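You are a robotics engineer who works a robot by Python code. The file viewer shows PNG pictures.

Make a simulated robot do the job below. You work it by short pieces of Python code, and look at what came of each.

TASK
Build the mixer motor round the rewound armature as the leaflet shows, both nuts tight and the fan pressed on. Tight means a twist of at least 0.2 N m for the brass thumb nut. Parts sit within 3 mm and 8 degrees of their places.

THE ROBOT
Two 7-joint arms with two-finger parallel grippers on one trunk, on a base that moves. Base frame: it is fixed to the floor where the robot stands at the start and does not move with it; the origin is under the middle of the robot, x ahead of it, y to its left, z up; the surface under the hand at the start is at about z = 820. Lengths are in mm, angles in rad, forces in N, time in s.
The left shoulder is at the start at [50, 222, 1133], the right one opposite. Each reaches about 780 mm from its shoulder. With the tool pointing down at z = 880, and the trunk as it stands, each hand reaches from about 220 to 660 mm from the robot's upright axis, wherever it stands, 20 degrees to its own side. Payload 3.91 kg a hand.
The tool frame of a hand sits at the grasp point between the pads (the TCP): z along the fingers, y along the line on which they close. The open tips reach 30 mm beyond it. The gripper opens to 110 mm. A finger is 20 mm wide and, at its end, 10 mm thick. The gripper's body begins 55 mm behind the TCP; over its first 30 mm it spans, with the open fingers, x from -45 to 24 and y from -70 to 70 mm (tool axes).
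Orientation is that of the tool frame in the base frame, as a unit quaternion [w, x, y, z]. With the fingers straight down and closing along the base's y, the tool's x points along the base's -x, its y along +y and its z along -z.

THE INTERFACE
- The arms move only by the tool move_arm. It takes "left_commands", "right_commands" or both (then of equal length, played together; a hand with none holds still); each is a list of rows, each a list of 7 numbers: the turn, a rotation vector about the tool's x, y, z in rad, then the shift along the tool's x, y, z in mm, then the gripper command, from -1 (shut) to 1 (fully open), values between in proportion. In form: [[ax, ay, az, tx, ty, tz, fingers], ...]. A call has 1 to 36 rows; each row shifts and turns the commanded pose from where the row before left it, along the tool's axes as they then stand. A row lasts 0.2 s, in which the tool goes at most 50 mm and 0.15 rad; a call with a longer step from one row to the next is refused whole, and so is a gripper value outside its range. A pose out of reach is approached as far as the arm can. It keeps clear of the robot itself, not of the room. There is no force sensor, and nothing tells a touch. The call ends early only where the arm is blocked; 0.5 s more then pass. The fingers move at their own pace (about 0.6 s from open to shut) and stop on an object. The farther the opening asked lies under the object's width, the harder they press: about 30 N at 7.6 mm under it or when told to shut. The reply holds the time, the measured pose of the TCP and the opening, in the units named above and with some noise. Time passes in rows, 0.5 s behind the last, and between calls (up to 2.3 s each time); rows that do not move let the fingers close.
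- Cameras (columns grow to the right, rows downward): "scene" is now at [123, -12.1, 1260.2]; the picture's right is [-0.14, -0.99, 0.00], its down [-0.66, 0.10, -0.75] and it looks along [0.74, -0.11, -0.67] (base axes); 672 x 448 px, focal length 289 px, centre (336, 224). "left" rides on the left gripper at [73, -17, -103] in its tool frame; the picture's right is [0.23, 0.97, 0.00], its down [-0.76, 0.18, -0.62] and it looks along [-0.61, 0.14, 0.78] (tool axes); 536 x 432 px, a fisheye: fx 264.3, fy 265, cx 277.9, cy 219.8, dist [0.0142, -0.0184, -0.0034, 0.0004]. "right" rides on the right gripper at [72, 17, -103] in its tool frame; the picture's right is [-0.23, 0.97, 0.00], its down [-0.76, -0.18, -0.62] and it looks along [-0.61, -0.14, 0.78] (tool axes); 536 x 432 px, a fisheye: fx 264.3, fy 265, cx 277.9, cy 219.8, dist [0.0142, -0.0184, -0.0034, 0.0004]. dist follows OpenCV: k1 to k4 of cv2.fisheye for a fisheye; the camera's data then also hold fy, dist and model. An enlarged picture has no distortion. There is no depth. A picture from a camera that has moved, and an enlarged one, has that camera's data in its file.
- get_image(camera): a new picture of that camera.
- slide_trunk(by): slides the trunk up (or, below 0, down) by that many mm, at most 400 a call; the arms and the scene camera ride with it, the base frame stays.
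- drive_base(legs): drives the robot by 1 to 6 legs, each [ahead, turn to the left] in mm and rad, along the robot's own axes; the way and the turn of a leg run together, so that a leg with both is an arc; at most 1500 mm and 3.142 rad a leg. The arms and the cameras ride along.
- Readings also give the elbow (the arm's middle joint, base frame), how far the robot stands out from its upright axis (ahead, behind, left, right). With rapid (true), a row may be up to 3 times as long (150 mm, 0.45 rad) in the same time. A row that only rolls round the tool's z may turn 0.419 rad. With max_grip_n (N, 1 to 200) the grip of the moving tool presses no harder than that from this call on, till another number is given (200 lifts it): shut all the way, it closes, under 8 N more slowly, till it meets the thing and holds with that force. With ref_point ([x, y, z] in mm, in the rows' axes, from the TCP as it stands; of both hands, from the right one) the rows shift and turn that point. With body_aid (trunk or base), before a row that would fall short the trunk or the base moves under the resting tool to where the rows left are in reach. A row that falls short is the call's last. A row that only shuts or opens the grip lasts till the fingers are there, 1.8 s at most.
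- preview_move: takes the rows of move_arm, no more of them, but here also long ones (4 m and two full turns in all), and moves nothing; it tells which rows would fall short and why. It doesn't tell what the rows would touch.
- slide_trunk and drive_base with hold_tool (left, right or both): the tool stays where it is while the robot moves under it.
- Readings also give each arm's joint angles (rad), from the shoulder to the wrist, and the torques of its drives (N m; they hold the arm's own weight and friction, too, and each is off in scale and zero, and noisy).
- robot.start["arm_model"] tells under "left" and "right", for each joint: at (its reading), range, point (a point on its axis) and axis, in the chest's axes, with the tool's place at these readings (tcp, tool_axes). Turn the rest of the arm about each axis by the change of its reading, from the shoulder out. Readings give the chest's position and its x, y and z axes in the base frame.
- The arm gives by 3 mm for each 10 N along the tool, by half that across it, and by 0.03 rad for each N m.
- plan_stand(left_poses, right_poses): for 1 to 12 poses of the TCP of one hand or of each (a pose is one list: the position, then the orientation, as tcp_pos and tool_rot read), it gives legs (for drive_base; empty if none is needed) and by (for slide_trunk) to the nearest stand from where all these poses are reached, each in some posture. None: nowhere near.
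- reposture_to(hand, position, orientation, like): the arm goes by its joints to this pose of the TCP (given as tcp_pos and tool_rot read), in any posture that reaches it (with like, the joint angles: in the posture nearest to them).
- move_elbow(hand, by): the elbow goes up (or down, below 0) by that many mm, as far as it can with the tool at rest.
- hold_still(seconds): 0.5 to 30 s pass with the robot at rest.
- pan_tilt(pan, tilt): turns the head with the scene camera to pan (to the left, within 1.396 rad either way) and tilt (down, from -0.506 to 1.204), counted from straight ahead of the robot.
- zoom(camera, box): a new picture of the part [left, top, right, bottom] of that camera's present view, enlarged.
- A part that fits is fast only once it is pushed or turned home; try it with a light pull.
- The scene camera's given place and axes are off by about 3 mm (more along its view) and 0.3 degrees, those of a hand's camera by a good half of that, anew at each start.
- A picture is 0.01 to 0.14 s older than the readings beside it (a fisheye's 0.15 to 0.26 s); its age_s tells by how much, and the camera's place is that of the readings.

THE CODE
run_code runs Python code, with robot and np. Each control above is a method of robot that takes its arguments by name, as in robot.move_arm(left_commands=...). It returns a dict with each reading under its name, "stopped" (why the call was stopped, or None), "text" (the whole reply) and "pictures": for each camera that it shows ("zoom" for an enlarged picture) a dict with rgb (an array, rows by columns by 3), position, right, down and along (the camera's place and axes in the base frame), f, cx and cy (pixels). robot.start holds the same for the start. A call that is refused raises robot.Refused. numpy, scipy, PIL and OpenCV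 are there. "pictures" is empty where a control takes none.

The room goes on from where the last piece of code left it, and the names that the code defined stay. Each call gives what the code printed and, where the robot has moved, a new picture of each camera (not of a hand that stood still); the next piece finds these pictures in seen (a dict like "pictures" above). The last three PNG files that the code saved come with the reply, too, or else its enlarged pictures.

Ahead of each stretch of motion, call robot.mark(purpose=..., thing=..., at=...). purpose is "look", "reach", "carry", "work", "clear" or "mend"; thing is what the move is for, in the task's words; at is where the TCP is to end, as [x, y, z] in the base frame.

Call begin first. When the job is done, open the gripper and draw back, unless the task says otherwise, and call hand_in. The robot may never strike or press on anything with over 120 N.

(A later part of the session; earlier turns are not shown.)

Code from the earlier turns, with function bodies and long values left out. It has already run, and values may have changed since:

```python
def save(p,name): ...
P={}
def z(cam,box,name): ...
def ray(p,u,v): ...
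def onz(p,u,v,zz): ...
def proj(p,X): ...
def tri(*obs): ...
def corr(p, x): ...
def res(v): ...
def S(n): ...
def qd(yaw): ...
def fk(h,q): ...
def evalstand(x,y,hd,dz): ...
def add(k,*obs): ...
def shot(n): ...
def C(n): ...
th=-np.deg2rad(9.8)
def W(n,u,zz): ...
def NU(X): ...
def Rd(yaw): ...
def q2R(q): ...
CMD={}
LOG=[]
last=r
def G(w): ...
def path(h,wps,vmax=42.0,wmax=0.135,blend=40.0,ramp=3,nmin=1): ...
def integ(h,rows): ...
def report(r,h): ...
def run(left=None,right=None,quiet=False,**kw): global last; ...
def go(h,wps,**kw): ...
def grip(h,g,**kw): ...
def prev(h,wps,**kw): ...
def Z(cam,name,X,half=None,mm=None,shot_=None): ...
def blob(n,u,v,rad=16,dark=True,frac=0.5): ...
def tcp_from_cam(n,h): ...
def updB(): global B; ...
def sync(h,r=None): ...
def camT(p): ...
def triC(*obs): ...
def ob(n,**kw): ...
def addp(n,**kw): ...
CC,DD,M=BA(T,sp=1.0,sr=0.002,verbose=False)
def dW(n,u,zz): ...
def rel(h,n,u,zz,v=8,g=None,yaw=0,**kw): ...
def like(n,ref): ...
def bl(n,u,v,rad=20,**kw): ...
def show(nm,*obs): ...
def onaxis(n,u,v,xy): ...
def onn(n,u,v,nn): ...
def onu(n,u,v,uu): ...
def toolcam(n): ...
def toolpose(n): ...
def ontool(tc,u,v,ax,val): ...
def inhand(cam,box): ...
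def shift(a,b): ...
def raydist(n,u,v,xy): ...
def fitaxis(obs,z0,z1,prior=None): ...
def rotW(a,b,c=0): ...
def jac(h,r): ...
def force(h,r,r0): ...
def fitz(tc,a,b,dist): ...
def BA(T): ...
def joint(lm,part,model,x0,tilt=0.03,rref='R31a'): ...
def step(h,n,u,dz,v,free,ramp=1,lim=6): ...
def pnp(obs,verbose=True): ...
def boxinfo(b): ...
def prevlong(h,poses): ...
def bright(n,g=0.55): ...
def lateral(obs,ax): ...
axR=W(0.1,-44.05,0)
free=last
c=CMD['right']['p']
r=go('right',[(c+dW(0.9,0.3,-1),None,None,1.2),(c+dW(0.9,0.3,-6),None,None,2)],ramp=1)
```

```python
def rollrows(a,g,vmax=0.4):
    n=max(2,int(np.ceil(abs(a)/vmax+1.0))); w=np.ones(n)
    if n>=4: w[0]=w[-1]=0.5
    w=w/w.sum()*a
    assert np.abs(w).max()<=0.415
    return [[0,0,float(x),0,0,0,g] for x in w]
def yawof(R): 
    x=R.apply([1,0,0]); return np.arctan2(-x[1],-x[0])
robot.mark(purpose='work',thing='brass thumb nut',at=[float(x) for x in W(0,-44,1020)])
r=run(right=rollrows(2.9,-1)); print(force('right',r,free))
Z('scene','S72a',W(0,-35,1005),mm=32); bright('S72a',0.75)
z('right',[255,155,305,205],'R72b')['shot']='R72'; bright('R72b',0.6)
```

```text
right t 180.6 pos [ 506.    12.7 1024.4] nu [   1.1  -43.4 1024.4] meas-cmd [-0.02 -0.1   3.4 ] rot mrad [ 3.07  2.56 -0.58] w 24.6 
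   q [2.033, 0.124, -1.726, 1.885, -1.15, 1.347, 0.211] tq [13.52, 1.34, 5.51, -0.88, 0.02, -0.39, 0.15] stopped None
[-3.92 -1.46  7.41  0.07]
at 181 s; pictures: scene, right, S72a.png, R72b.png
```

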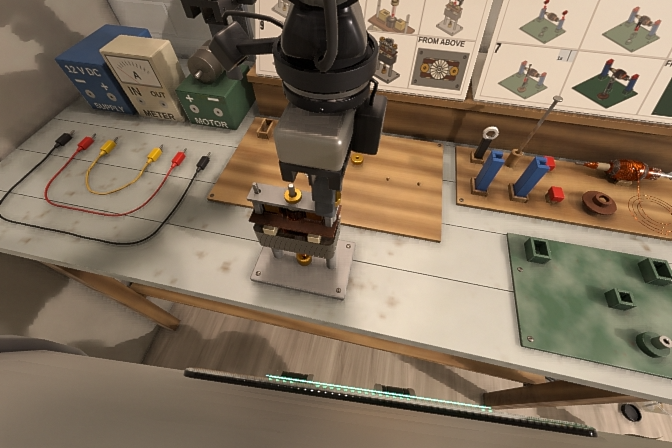

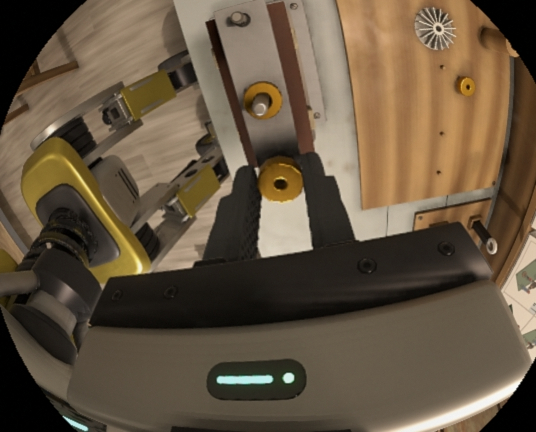

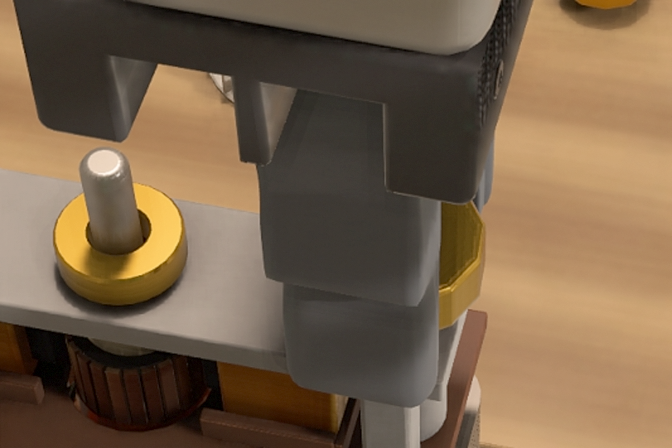

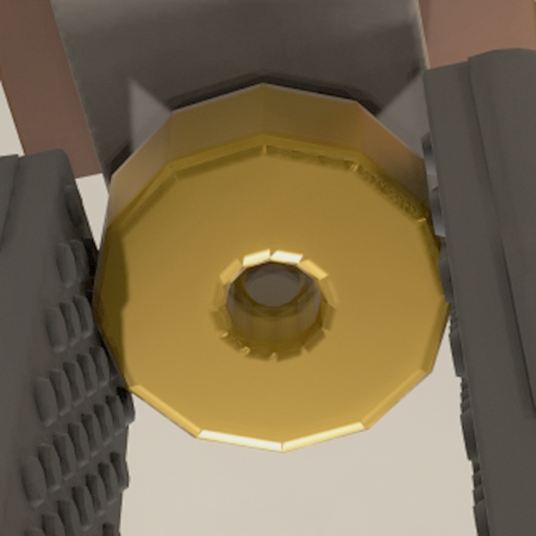

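```python
r=run(right=rollrows(2.65,-1)); print(force('right',r,free)); print([l for l in r['text'].split('\n') if 'allow' in l])
Z('scene','S73a',W(0,-35,1005),mm=32); bright('S73a',0.75)
z('right',[255,155,305,205],'R73b')['shot']='R73'; bright('R73b',0.6)
```

```text
right t 182.5 pos [ 506.7   12.7 1025.2] nu [   1.79  -43.28 1025.2 ] meas-cmd [ 0.68 -0.1   4.2 ] rot mrad [-1.18 -1.62 -3.01] w 24.6 
   q [2.449, -0.021, -2.086, 1.89, -0.721, 0.984, 2.578] tq [12.3, 2.4, 3.68, -1.98, 0.12, -0.36, 0.1] stopped None
[-13.34  -0.7    8.08   0.04]
["right joints allow a turn about the tool's z of: [0.698, -5.934]"]
at 182 s; pictures: scene, right, S73a.png, R73b.png
```

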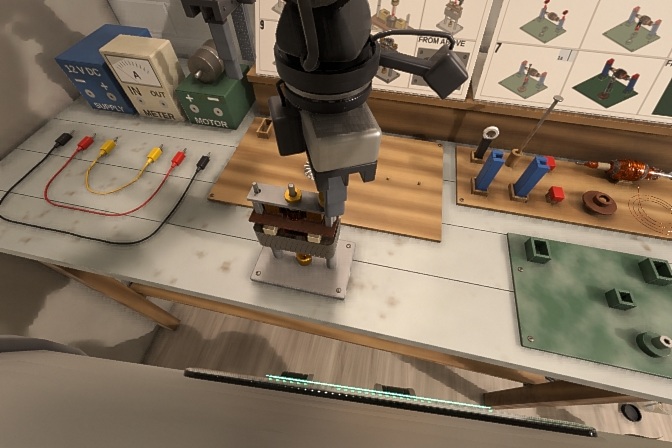

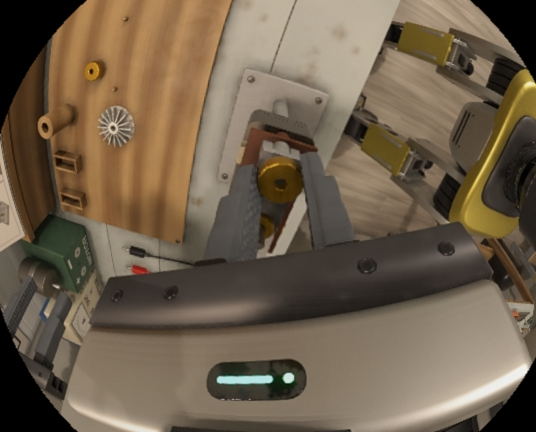

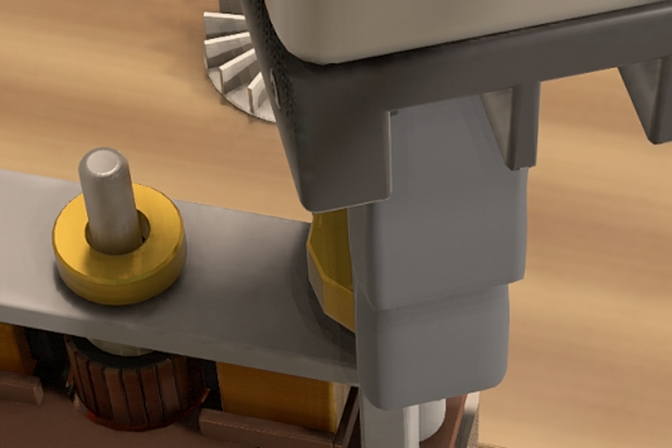

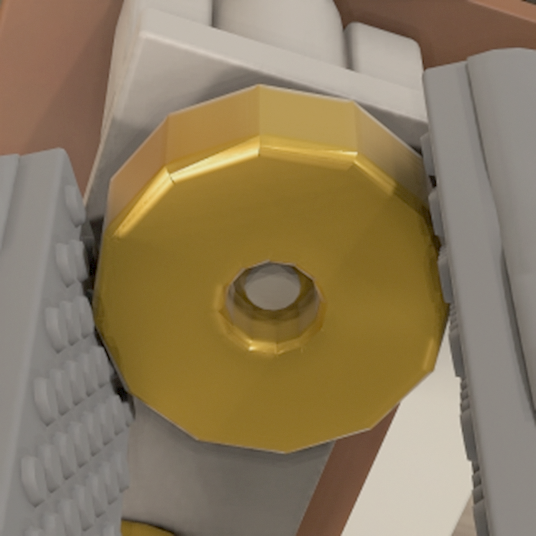

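```python
g_open=G(33)
rows=[[0,0,0,0,0,-2.7,g_open],[0,0,0,0,0,0,g_open]]+rollrows(-4.25,g_open)
r=run(right=rows); print(force('right',r,free))
Z('scene','S74a',W(0,-35,1000),mm=32); bright('S74a',0.75)
z('right',[250,150,310,210],'R74b')['shot']='R74'; bright('R74b',0.6)
z('left',[45,240,85,280],'L74a')['shot']='L74'
```

```text
right t 185.8 pos [ 505.8   12.1 1026.3] nu [   1.    -44.03 1026.3 ] meas-cmd [-0.22 -0.7   2.6 ] rot mrad [ 0.    0.   -0.17] w 32.7 
   q [1.857, 0.14, -1.562, 1.887, -1.286, 1.531, -1.328] tq [15.15, 1.35, 8.0, -0.57, 0.06, -0.06, 0.05] stopped None
[-0.69 -0.38  0.26 -0.03]
at 186 s; pictures: scene, right, S74a.png, R74b.png, L74a.png
```

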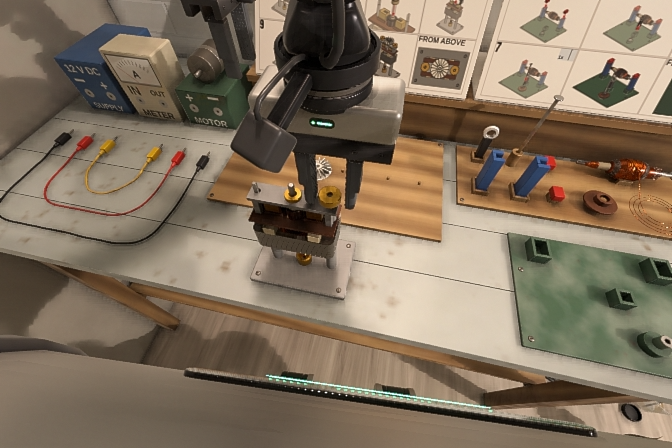

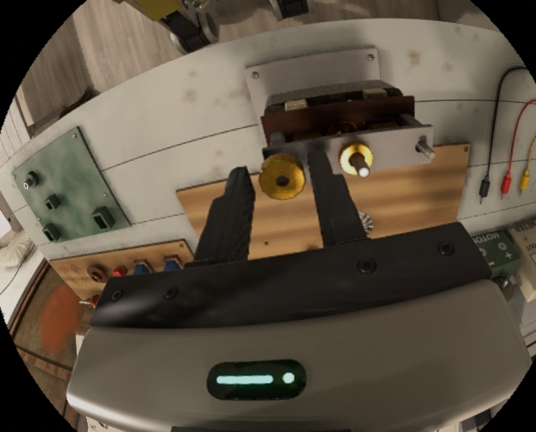

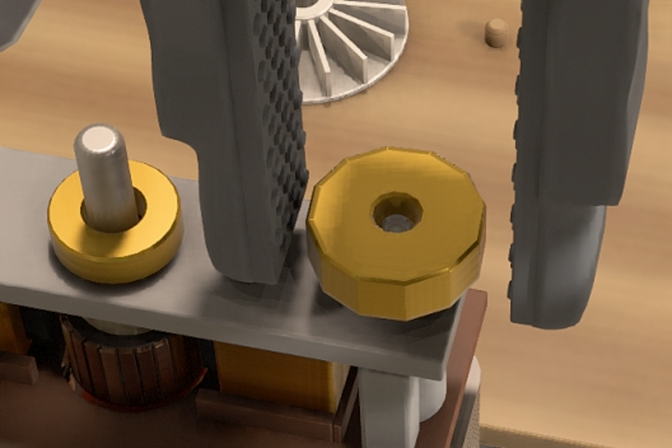

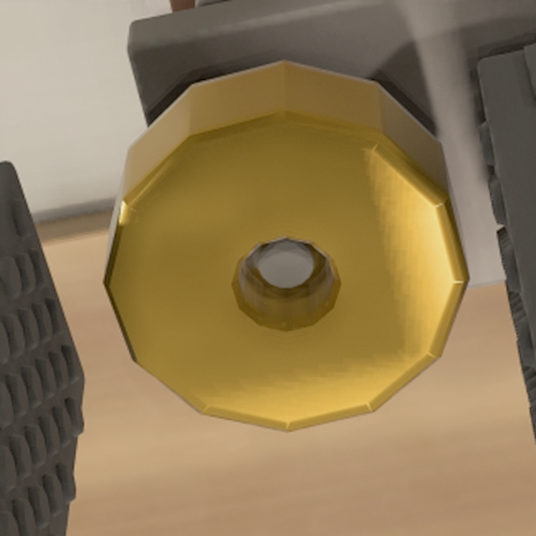

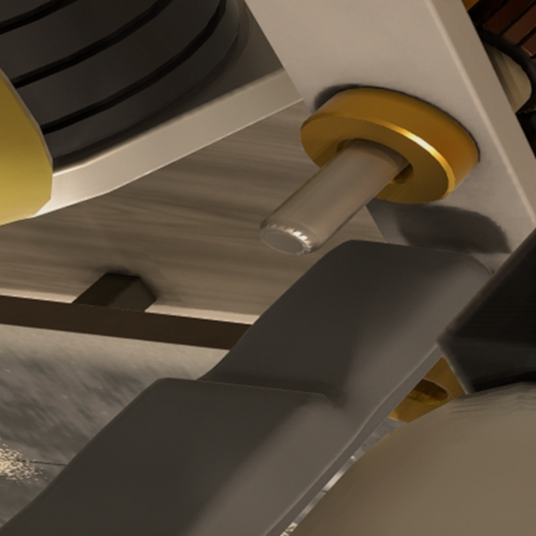

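```python
pnp(ob('S74a',shaft=(98,138),b_nr=(443,368)))
zt=onaxis('S74a',398,213,axR)[2]; print('nut top',zt,'stud',NU(onaxis('S74a',398,226,axR)))
tc=toolcam('R74b')
for zz in (20,21,22,23,24): print(ontool(tc,287,283,2,zz),np.linalg.norm(ontool(tc,105,285,2,zz)-ontool(tc,468,283,2,zz)))
tc=toolcam('R73b')
for zz in (19,20,21): print(ontool(tc,274,307,2,zz),np.linalg.norm(ontool(tc,94,305,2,zz)-ontool(tc,452,303,2,zz)))
print('tips',onn('S74a',513,322,-9),onn('S74a',277,284,-9))
```

```text
S74 [ 0.15  0.04 -0.04  0.02 -0.13  0.04] res [1.8 4.2]
nut top 1004.9288979202374 stud [   0.15  -44.25 1002.03]
[ 1.39  1.71 20.  ] 25.207315035825648
[ 0.82  1.6  21.  ] 25.414759363310505
[ 0.26  1.49 22.  ] 25.622203690795367
[-0.31  1.38 23.  ] 25.82964801828022
[-0.88  1.26 24.  ] 26.03709234576508
[ 0.18  0.51 19.  ] 24.845791663869772
[-0.4   0.38 20.  ] 25.05195747179216
[-0.98  0.26 21.  ] 25.25812327971455
tips [ -9.   -63.12 996.54] [ -9.   -28.36 995.51]
at 186 s; pictures: none, as the robot has not moved
```

```python
def tl(h,n,u,dz): return [float(x) for x in CMD[h]['R'].inv().apply(dW(n,u,dz))]
def shiftrow(h,R,n,u,dz,g): return [[0,0,0]+[float(x) for x in R.inv().apply(dW(n,u,dz))]+[g]]
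def nutview(tag,ax):
    z('right',[250,150,310,210],'R%sb'%tag)['shot']='R%s'%tag; bright('R%sb'%tag,0.6)
    Z('scene','S%sa'%tag,ax+[0,0,1000],mm=25); bright('S%sa'%tag,0.75)
def tq(r,h='right'): return r[h+'_joint torques'][6]
y=yawof(CMD['right']['R']); print(y)
Y0=1.25
R_=Rd(Y0)
rows=rollrows(-(Y0-y),g_open)+shiftrow('right',R_,-0.6,0.7,0,g_open)+[[0,0,0,0,0,0,-1]]+[[0,0,0,0,0,1.5,-1]]+rollrows(5.9,-1)
print(len(rows)); r=run(right=rows); print(force('right',r,free))
nutview(75,axR)
```

```text
-0.15000000000000013
24
right t 191.4 pos [ 504.6   14.2 1023.4] nu [  -0.54  -42.16 1023.4 ] meas-cmd [-0.95  0.61  1.2 ] rot mrad [-1.46  1.37 -5.83] w 24.7 
   q [2.471, -0.042, -2.107, 1.885, -0.679, 0.963, 2.801] tq [13.04, 2.79, 4.64, -1.94, 0.43, -0.02, 0.12] stopped None
[-11.35  -0.12   3.78   0.06]
at 191 s; pictures: scene, right, R75b.png, S75a.png
```

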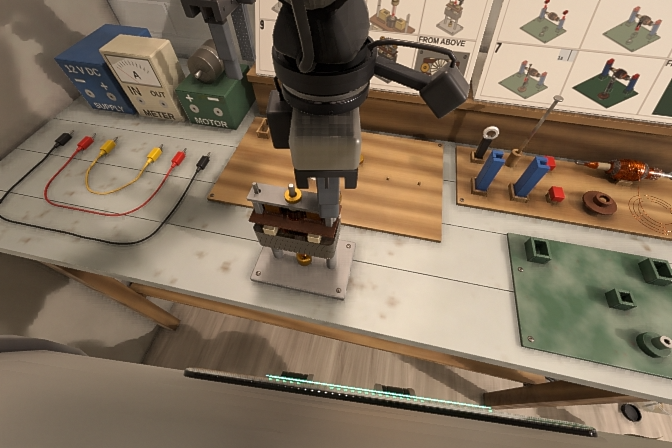

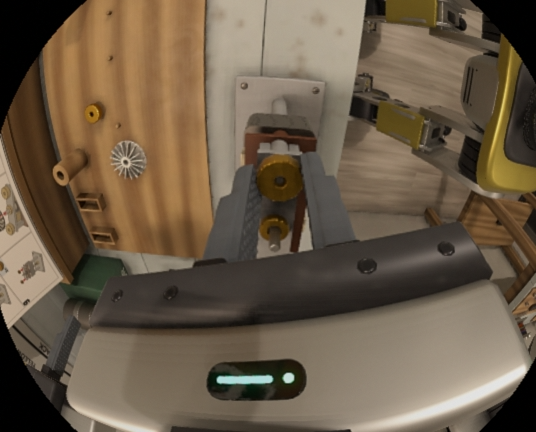

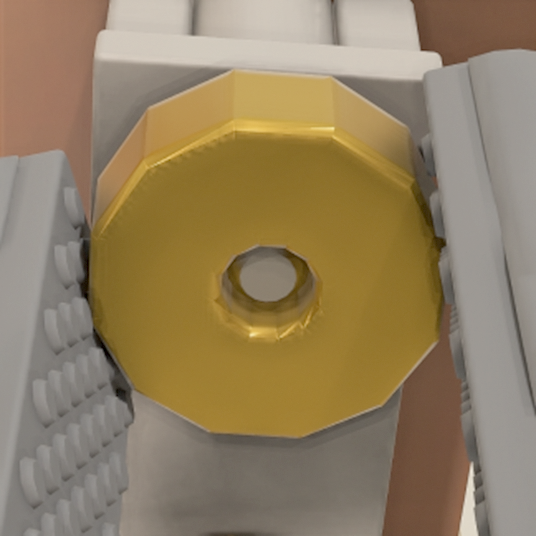

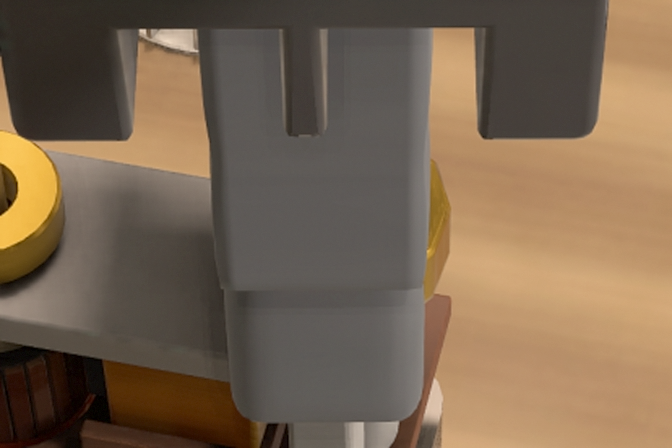

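```python
def cycle(a=5.9,back=5.9,down=1.0,h='right'):
    rows=[[0,0,0,0,0,0,g_open]]+rollrows(-back,g_open)+[[0,0,0,0,0,0,-1]]+[[0,0,0,0,0,down,-1]]+rollrows(a,-1)
    r=run(**{h:rows},quiet=True); c=CMD[h]
    print('tcp',NU(r[h+'_tcp_pos']),'cmd z',round(c['p'][2],1),'J7 torque',tq(r,h),'yaw lag mrad',round(((q2R(r[h+'_tool_rot'])*c['R'].inv()).as_rotvec()[2])*1000,1),'w',r[h+'_width'],r['stopped'])
    return r
r=cycle(); z('right',[250,150,310,210],'R76b'); bright('R76b',0.6)
if abs(tq(r)-0.1)<0.12:
    r=cycle(); nutview(77,axR)
```

```text
tcp [  -0.42  -42.24 1022.  ] cmd z 1021.2 J7 torque 0.12 yaw lag mrad -11.5 w 23.0 None
tcp [   1.11  -42.28 1019.5 ] cmd z 1020.2 J7 torque 0.11 yaw lag mrad -4.4 w 24.7 None
at 208 s; pictures: scene, right, R76b.png, R77b.png, S77a.png
```

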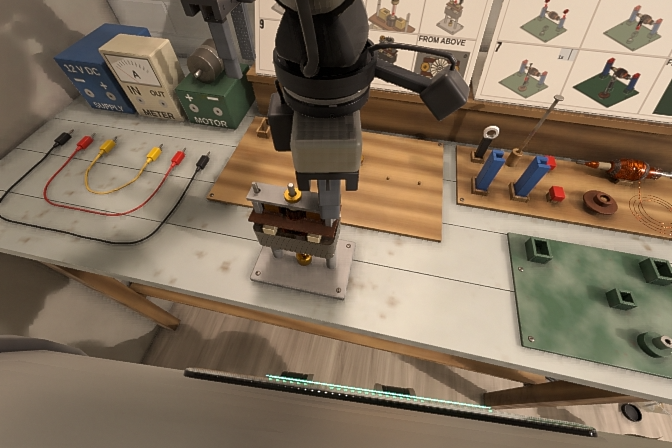

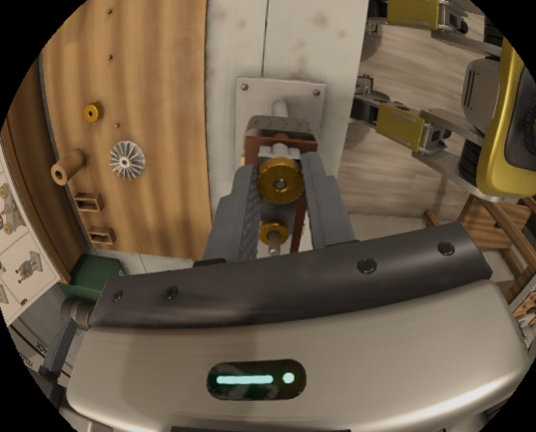

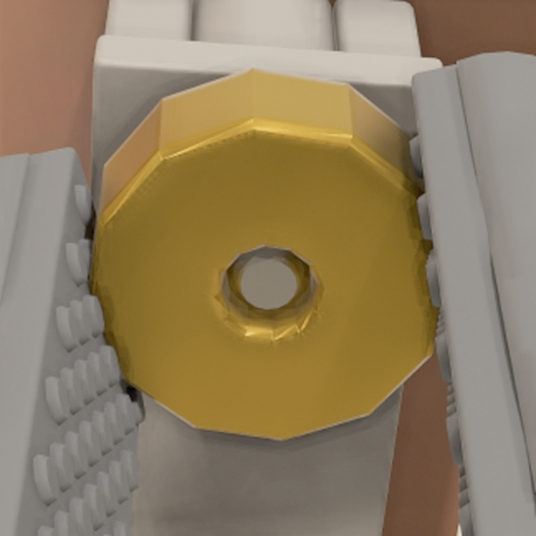

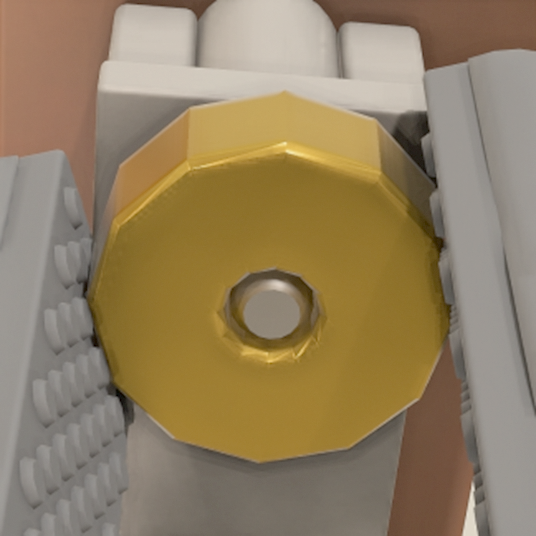

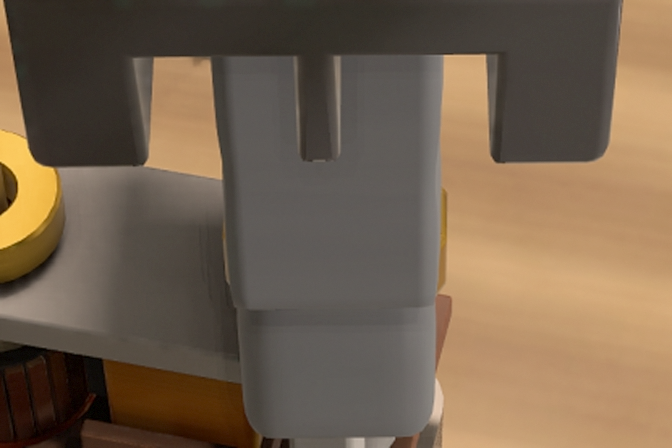

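```python
def turn(a,h='right',vmax=0.4):
    r=run(**{h:rollrows(a,-1,vmax)},quiet=True); c=CMD[h]
    print('turned',a,'yaw',round(yawof(c['R']),2),'J7 torque',tq(r,h),'yaw lag mrad',round(((q2R(r[h+'_tool_rot'])*c['R'].inv()).as_rotvec()[2])*1000,1),'w',r[h+'_width'],r['stopped'])
    return r
r=cycle(a=3.0,down=0.3); left_=2.9
while left_>0.1 and abs(tq(r)-0.1)<0.13:
    a=min(1.45,left_); r=turn(a); left_-=a
nutview(78,axR)
```

```text
tcp [   0.31  -42.93 1020.3 ] cmd z 1019.9 J7 torque 0.28 yaw lag mrad -2.1 w 23.3 None
at 214 s; pictures: scene, right, R78b.png, S78a.png
```

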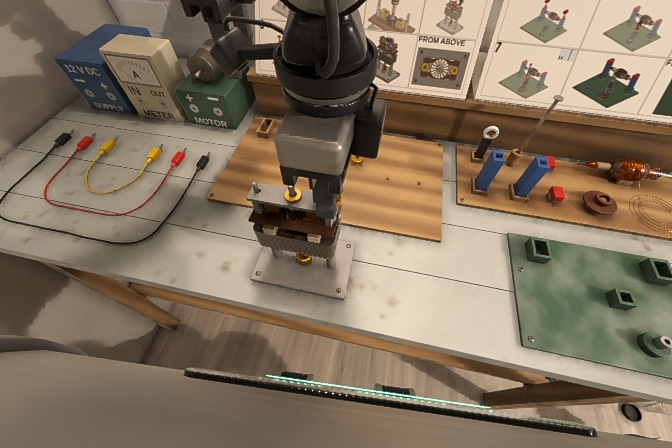

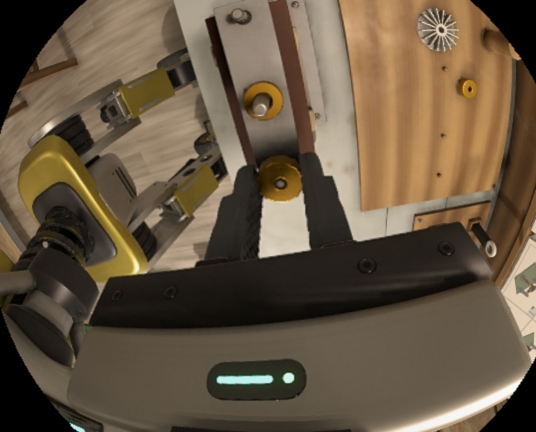

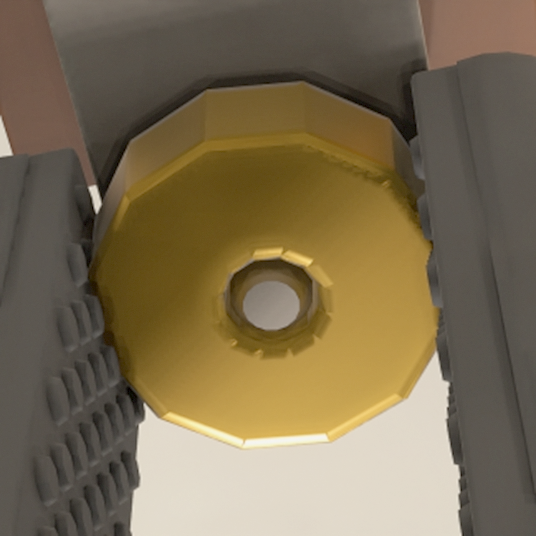

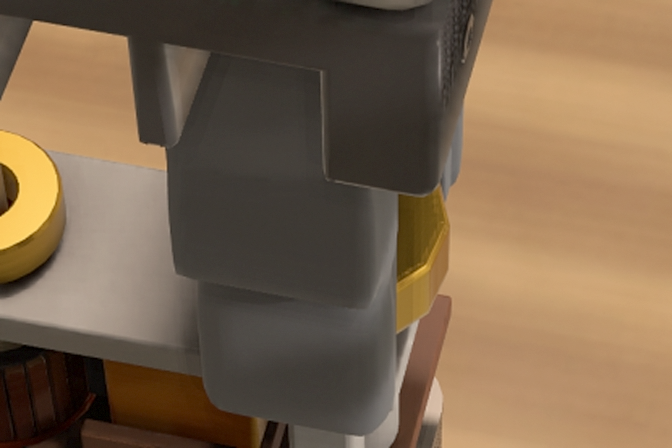

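```python
robot.mark(purpose='work',thing='brass thumb nut (tighten)',at=[float(x) for x in CMD['right']['p']])
r=turn(0.4)
print(r['right_joint torques'], r['right_joint angles'])
```

```text
turned 0.4 yaw -2.15 J7 torque 0.35 yaw lag mrad 1.0 w 23.3 None
[15.66, 1.11, 7.48, -1.3, 0.3, -0.7, 0.35] [2.021, 0.12, -1.723, 1.888, -1.168, 1.356, 0.62]
at 215 s; pictures: scene, right
```

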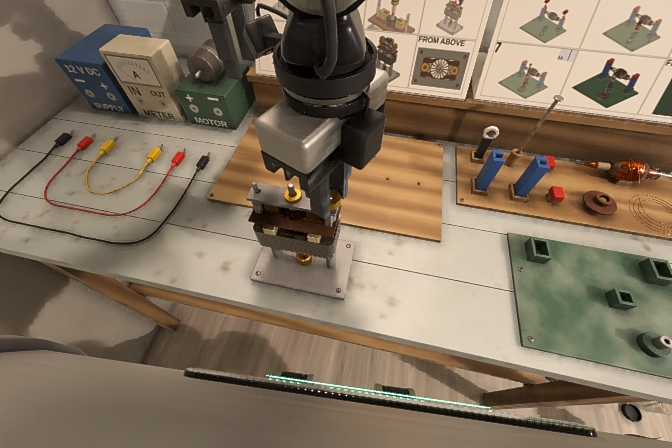

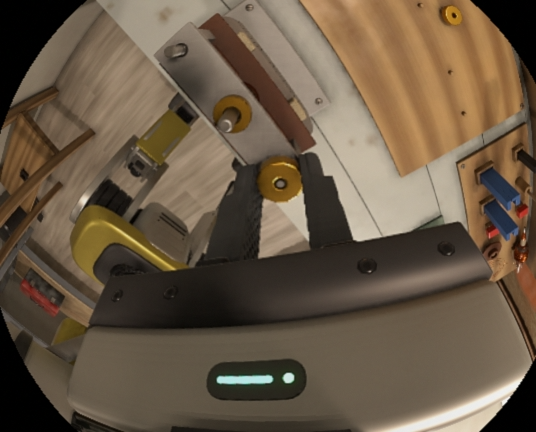

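```python
r=turn(0.4)
print(r['right_joint torques'], r['right_joint angles'])
z('right',[250,150,310,210],'R79b')['shot']='R79'; bright('R79b',0.6)
```

```text
turned 0.4 yaw -2.55 J7 torque 0.38 yaw lag mrad 5.1 w 23.3 None
[15.41, 1.08, 7.49, -1.47, 0.38, -0.85, 0.38] [2.063, 0.112, -1.761, 1.888, -1.131, 1.316, 0.997]
at 216 s; pictures: scene, right, R79b.png
```

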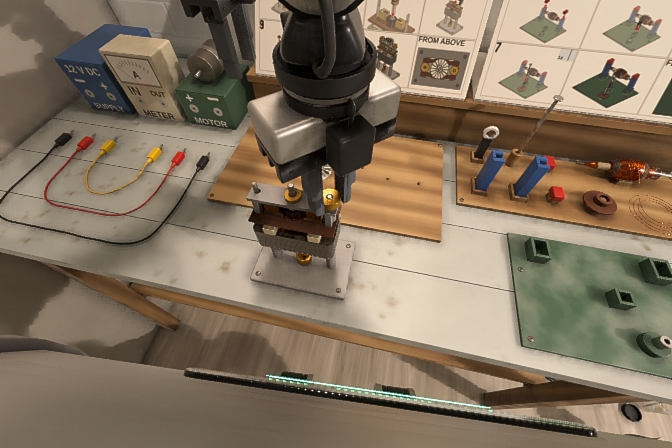

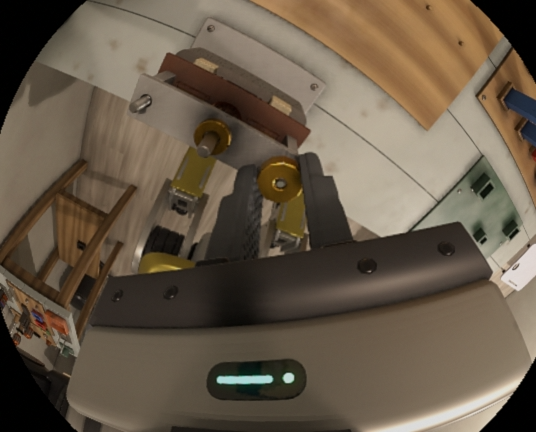

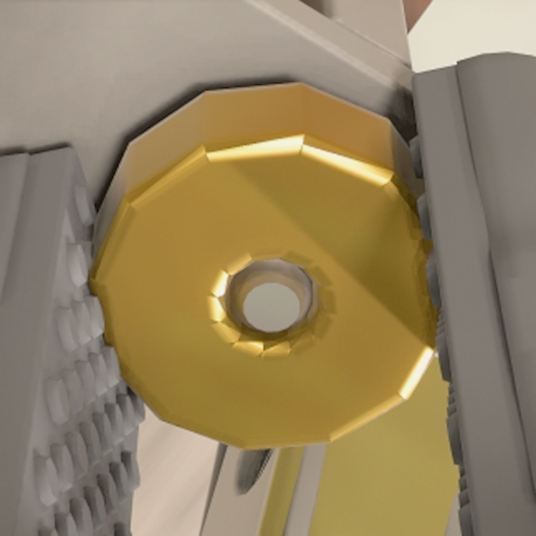

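```python
import os,glob
print(sorted([k for k in P if k.startswith('R7')]))
for h,p,R,r in LOG[-22:]:
    if h=='right': print(round(r['clock'],1), np.round(NU(p),1), round(yawof(R),2), r['right_joint torques'], r['right_width'], round(((q2R(r['right_tool_rot'])*R.inv()).as_rotvec()[2])*1000,1), r['right_tcp_pos'][2])
from PIL import Image
ks=sorted([k for k in P if k.startswith('R7') and k.endswith('b')])[-4:]
ims=[P[k]['rgb'] for k in ks]
im=np.hstack([ (255*(i/255.)**0.6).astype(np.uint8)[:536,:536] for i in ims if i.shape[0]==ims[-1].shape[0]])
Image.fromarray(im).save('cmp79.png'); print(ks,[i.shape for i in ims])
```

```text
['R70a', 'R70b', 'R71a', 'R71b', 'R72b', 'R73b', 'R74b', 'R75b', 'R76b', 'R77b', 'R78b', 'R79b']
168.1 [ 287.  -100.4  861.5] -0.17 [23.63, 0.17, 5.05, 0.03, 0.15, -0.04, 0.08] 34.8 -5.2 860.2
168.7 [ 287.  -100.4  861.5] -0.17 [22.93, 0.04, 5.14, 0.1, 0.12, -0.04, 0.08] 24.6 -5.2 860.2
172.6 [   0.  -44. 1049.] 1.15 [15.41, 1.17, 7.79, -0.6, 0.07, -0.11, 0.1] 24.6 -6.7 1048.1
173.9 [  -1.5  -44.9 1039. ] 1.15 [15.47, 1.39, 7.84, -0.49, 0.1, -0.13, 0.05] 24.6 -6.7 1039.2
174.8 [   0.2  -43.6 1036. ] 1.15 [15.62, 1.33, 7.84, -0.4, 0.08, -0.11, 0.08] 24.6 -6.7 1036.9
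176.0 [   1.1  -43.3 1030. ] 1.15 [15.68, 0.95, 7.93, -0.5, 0.08, -0.1, 0.11] 24.6 -6.7 1031.4
176.7 [   1.1  -43.3 1027. ] 1.15 [15.44, 1.4, 7.8, -0.5, -0.03, -0.2, 0.07] 24.6 -6.7 1028.9
177.5 [   1.1  -43.3 1024. ] 1.15 [16.51, 1.26, 8.3, -0.81, -0.09, -0.31, 0.09] 24.6 -6.7 1024.0
178.3 [   1.1  -43.3 1021. ] 1.15 [13.02, 0.73, 5.59, -0.49, -0.16, -0.41, 0.11] 24.6 -6.7 1024.0
180.6 [   1.1  -43.3 1021. ] -1.75 [13.52, 1.34, 5.51, -0.88, 0.02, -0.39, 0.15] 24.6 -0.6 1024.4
182.5 [   1.1  -43.3 1021. ] 1.88 [12.3, 2.4, 3.68, -1.98, 0.12, -0.36, 0.1] 24.6 -3.0 1025.2
185.8 [   1.1  -43.3 1023.7] -0.15 [15.15, 1.35, 8.0, -0.57, 0.06, -0.06, 0.05] 32.7 -0.2 1026.3
191.4 [   0.5  -42.6 1022.2] 1.63 [13.04, 2.79, 4.64, -1.94, 0.43, -0.02, 0.12] 24.7 -5.8 1023.4
199.6 [   0.5  -42.6 1021.2] 1.63 [12.4, 2.54, 3.93, -1.99, 0.21, -0.01, 0.12] 23.0 -11.5 1022.0
207.8 [   0.5  -42.6 1020.2] 1.63 [13.97, 2.67, 6.55, -2.06, 0.73, -0.37, 0.11] 24.7 -4.4 1019.5
214.4 [   0.5  -42.6 1019.9] -1.75 [15.48, 0.66, 7.71, -0.74, 0.64, -0.49, 0.28] 23.3 -2.1 1020.3
215.2 [   0.5  -42.6 1019.9] -2.15 [15.66, 1.11, 7.48, -1.3, 0.3, -0.7, 0.35] 23.3 1.0 1020.3
216.0 [   0.5  -42.6 1019.9] -2.55 [15.41, 1.08, 7.49, -1.47, 0.38, -0.85, 0.38] 23.3 5.1 1020.2
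['R76b', 'R77b', 'R78b', 'R79b'] [(536, 536, 3), (536, 536, 3), (536, 536, 3), (536, 536, 3)]
at 216 s; pictures: none, as the robot has not moved
```

View cmp79.png

```text
The path cmp79.png is not an absolute path, it should start with `/`. Maybe you meant /cmp79.png?
```

```python
im=np.hstack([ (255*(P[k]['rgb']/255.)**0.6).astype(np.uint8) for k in ['R78b','R79b']])
Image.fromarray(im).save('cmp79b.png'); print(os.getcwd())
```

```text
/workdir/runs/start0
at 216 s; pictures: cmp79b.png
```

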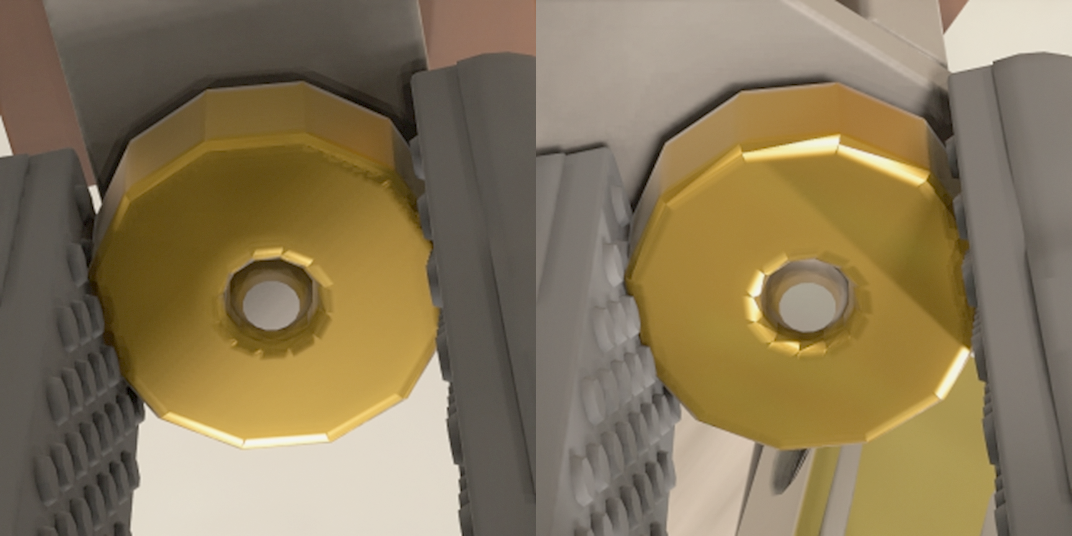

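```python
r=turn(0.4)
print(r['right_joint torques'], r['right_joint angles'])
z('right',[250,150,310,210],'R80b')['shot']='R80'; bright('R80b',0.6)
```

```text
turned 0.4 yaw -2.95 J7 torque 0.41 yaw lag mrad 0.8 w 23.3 None
[15.02, 1.37, 7.2, -1.6, 0.39, -0.7, 0.41] [2.126, 0.099, -1.815, 1.887, -1.075, 1.258, 1.368]
at 217 s; pictures: scene, right, R80b.png
```

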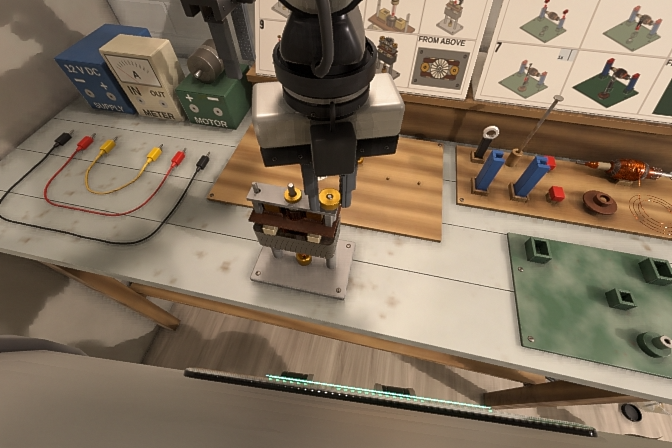

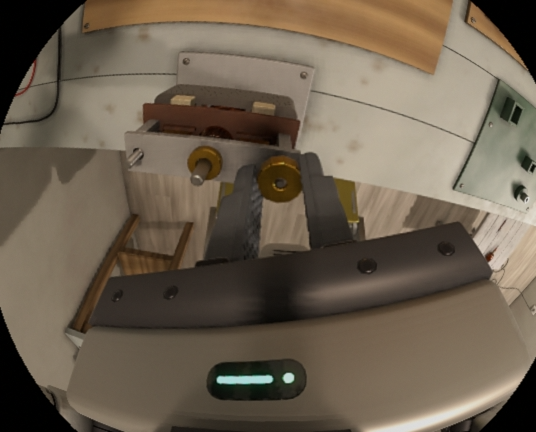

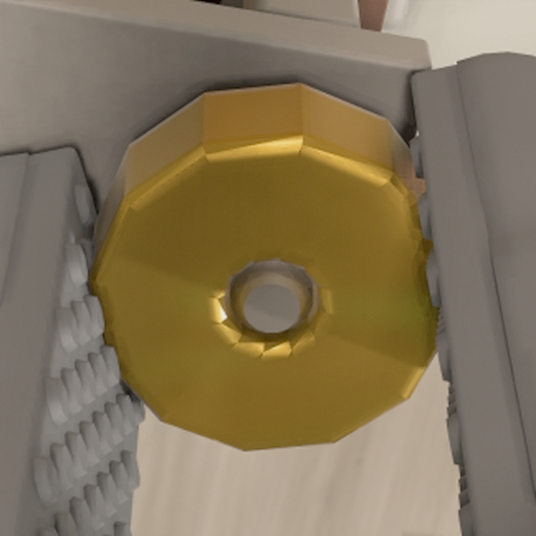

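```python
r=robot.get_image(camera='right'); print([k for k in r.keys()]); print(r['text'][:600])
```

```text
['stopped', 'text', 'taken', 'pictures']
taken
at 217 s; pictures: none, as the robot has not moved
```

```python
r=turn(0.4)
print(r['right_joint torques'], r['right_joint angles'])
z('right',[250,150,310,210],'R81b')['shot']='R81'; bright('R81b',0.6)
Z('scene','S81a',M['nut1'],mm=40); bright('S81a',0.75)
print(NU(M['nut1']), NU(M['fan']))
```

```text
turned 0.4 yaw 2.93 J7 torque 0.45 yaw lag mrad 6.1 w 23.6 None
[15.08, 1.41, 8.44, -1.73, 0.87, -1.09, 0.45] [2.18, 0.082, -1.861, 1.887, -1.026, 1.211, 1.737]
[238.4  -42.09 840.92] [197.59  29.69 839.9 ]
at 218 s; pictures: scene, right, R81b.png, S81a.png
```

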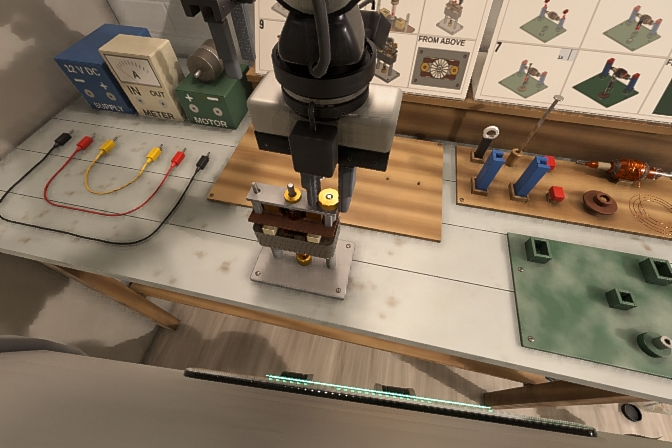

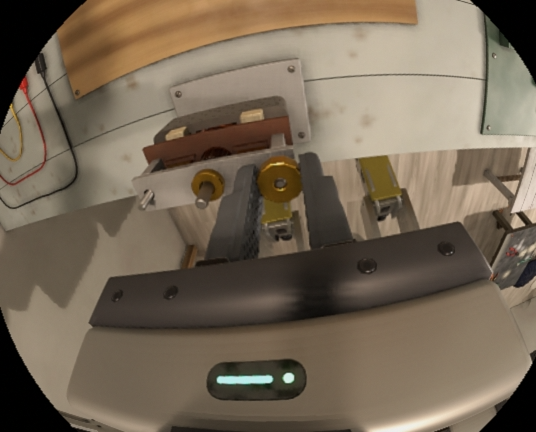

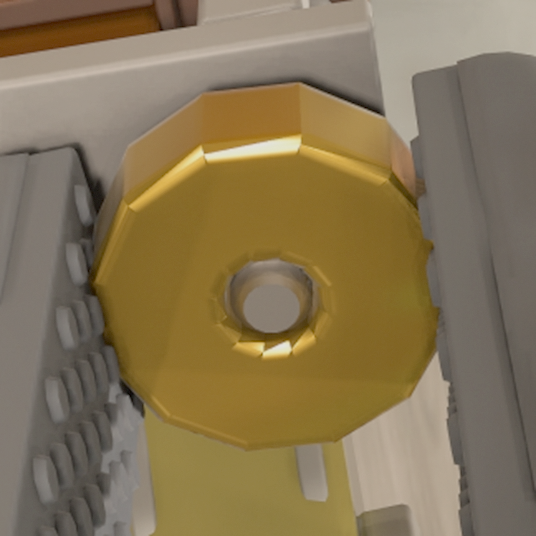

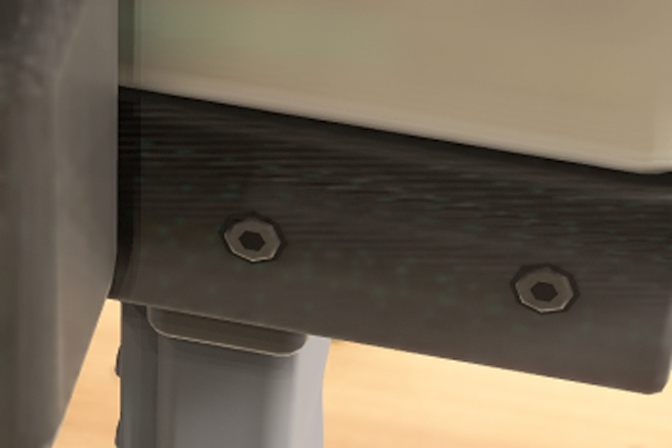

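```python
c=CMD['right']; p0=c['p'].copy()
yc=-3.35
print(yawof(c['R']))
yc=yawof(c['R'])-2*np.pi
hov=W(238.4,-42.1,912)
def ya(f): return Rd(yc+(th-yc)*f)
wps=[(p0+[0,0,36],ya(0.12),None,14),(W(70,-42.5,1056),ya(0.42),None),(W(200,-42.2,985),ya(0.8),G(36)),(hov,ya(1.0),G(36),25)]
c['g_save']=c['g']; c['g']=g_open
rows,pts=path('right',wps,wmax=0.145,ramp=2)
c['g']=c.pop('g_save')
rows=[[0,0,0,0,0,0,g_open]]+rows
print(len(rows)); print(np.round([NU(p) for p in pts],0)); print(np.abs(np.array(rows)).max(0))
pv=robot.preview_move(right_commands=rows); print(pv['text'])
```

```text
2.9331853071795875
25
[[   1.  -43. 1023.]
 [   1.  -43. 1033.]
 [   1.  -43. 1047.]
 [   5.  -43. 1054.]
 [  15.  -43. 1056.]
 [  25.  -43. 1056.]
 [  36.  -43. 1056.]
 [  46.  -43. 1056.]
 [  57.  -43. 1056.]
 [  68.  -43. 1055.]
 [  82.  -42. 1049.]
 [  97.  -42. 1041.]
 [ 113.  -42. 1033.]
 [ 128.  -42. 1024.]
 [ 144.  -42. 1016.]
 [ 160.  -42. 1007.]
 [ 175.  -42.  999.]
 [ 190.  -42.  990.]
 [ 203.  -42.  978.]
 [ 212.  -42.  962.]
 [ 221.  -42.  945.]
 [ 230.  -42.  929.]
 [ 236.  -42.  916.]
 [ 238.  -42.  912.]]
[ 0.    0.    0.14  9.84 15.55 16.6   0.4 ]
every row is in reach
at 218 s; pictures: scene
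```

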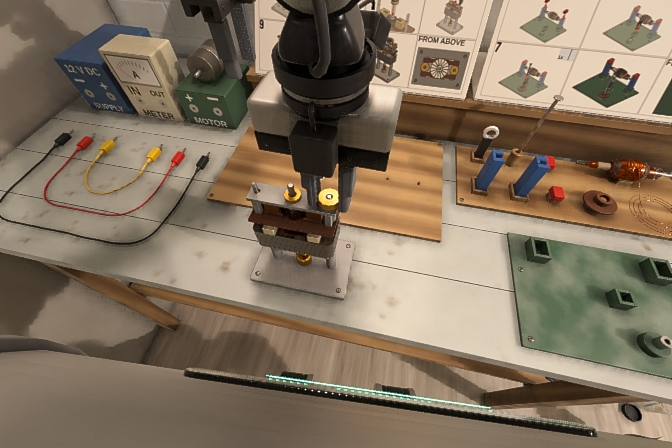

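```python
robot.mark(purpose='reach',thing='second brass thumb nut',at=[float(x) for x in W(238.4,-42.1,861.5)])
r=run(right=rows)
print(r['right_joint torques'], r['right_joint angles'])
Z('right','R82a',M['nut1'],mm=35); bright('R82a',0.75)
Z('scene','S82a',M['nut1'],mm=35); bright('S82a',0.75)
Z('scene','S82b',axR+[0,0,995],mm=25); bright('S82b',0.75)
```

```text
right t 223.4 pos [738.8 -27.2 910.6] nu [237.29 -43.1  910.6 ] meas-cmd [-1.26 -0.79 -1.4 ] rot mrad [-3.64  4.33 -1.22] w 35.2 
   q [1.566, -0.047, -1.73, 0.857, -1.47, 1.45, -2.149] tq [21.61, 0.17, 6.5, -0.2, 0.23, 0.04, 0.05] stopped None
[21.61, 0.17, 6.5, -0.2, 0.23, 0.04, 0.05] [1.566, -0.047, -1.73, 0.857, -1.47, 1.45, -2.149]
at 223 s; pictures: scene, right, R82a.png, S82a.png, S82b.png
```

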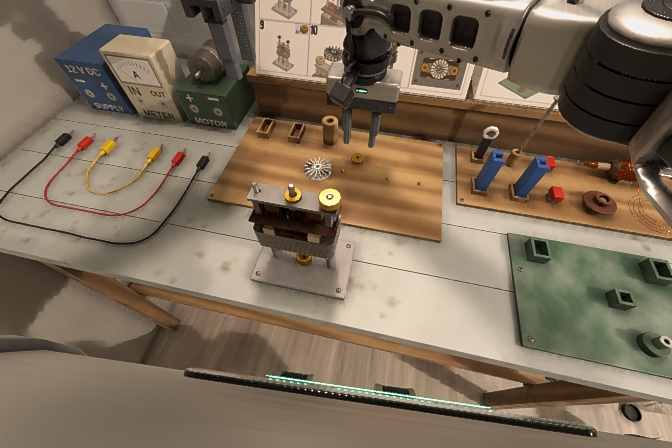

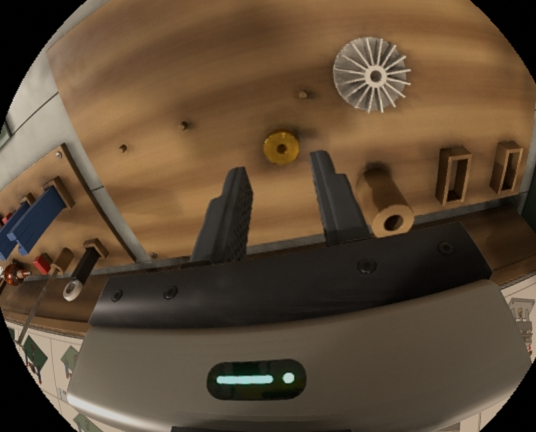

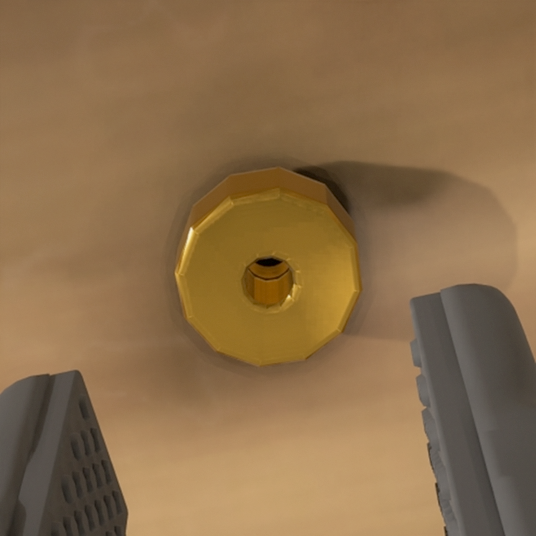

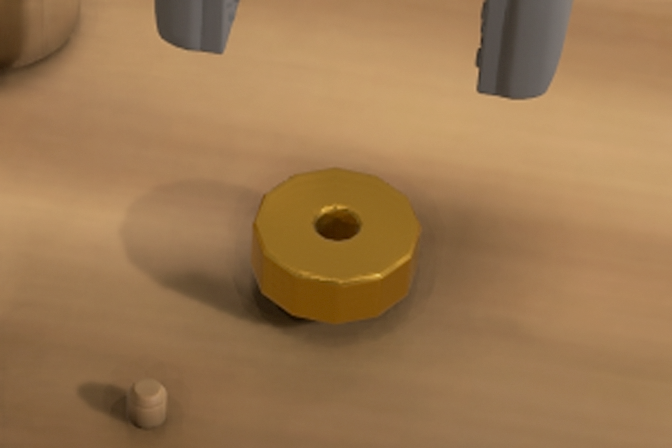

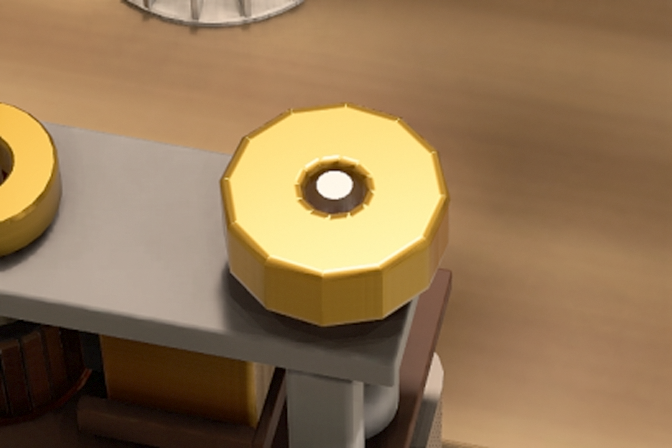

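```python
show('nut top',('R82a',268,281),('S82a',338,222))
tc=toolcam('R82a')
for zz in (69,70,71): print(zz, ontool(tc,268,281,2,zz))
print(NU(onz('R82a',268,281,841)), NU(onz('S82a',338,222,841)))
Z('right','R82c',M['fan'],mm=35); bright('R82c',0.8)
Z('scene','S82c',M['fan'],mm=30); bright('S82c',0.8)
```

```text
nut top nuz [237.58 -42.05 841.98] [0.44, 0.44]
69 [-1.    1.32 69.  ]
70 [-1.42  1.24 70.  ]
71 [-1.83  1.16 71.  ]
[237.   -40.51 841.  ] [242.38 -45.48 841.  ]
at 223 s; pictures: R82c.png, S82c.png
```

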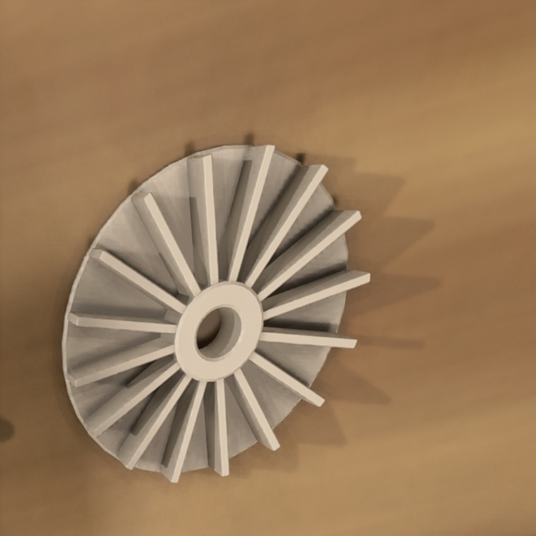

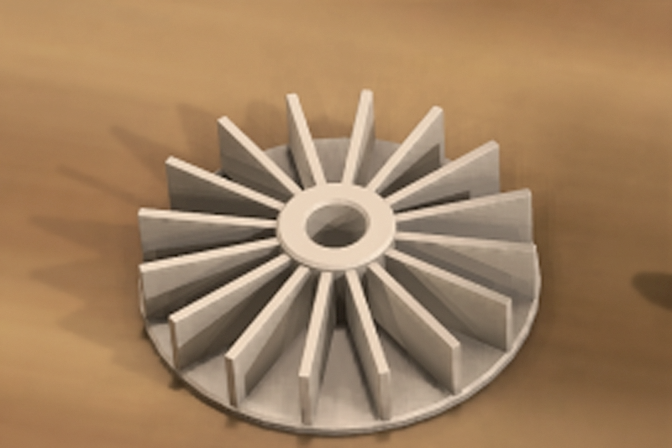

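```python
show('fan hub',('R82c',219,332),('S82c',338,222))
for h,p,R,rr in LOG[-24:-17]:
    print(h, round(rr['clock'],1), np.round(NU(p),1), np.round(NU(rr[h+'_tcp_pos']),1))
r=go('right',[(W(238.8,-41.5,861.5),None,None,16)],ramp=2)
z('right',[250,150,310,210],'R83b')['shot']='R83'; bright('R83b',0.6)
```

```text
fan hub nuz [198.15  29.82 839.9 ] [0.19, 0.19]
left 164.7 [  -0.6    1.4 1007.7] [   0.4    0.6 1008.8]
left 165.3 [  -0.6    1.4 1007.7] [   0.4    1.2 1006.1]
left 168.1 [ 205.  140. 1050.] [ 201.8  138.7 1047.5]
right 168.1 [ 287.  -100.4  861.5] [ 286.1 -101.9  860.2]
right 168.7 [ 287.  -100.4  861.5] [ 286.1 -101.9  860.2]
right 172.6 [   0.  -44. 1049.] [  -1.2  -42.6 1048.1]
right 173.9 [  -1.5  -44.9 1039. ] [  -0.6  -44.8 1039.2]
right t 224.9 pos [738.5 -27.  862.4] nu [236.96 -42.95 862.4 ] meas-cmd [-2.06 -1.12  0.9 ] rot mrad [-1.82  2.16 -1.22] w 35.2 
   q [1.478, -0.073, -1.763, 0.796, -1.506, 1.377, -2.175] tq [22.17, 0.37, 5.69, 0.26, 0.1, -0.11, 0.13] stopped None
at 225 s; pictures: scene, right, R83b.png
```

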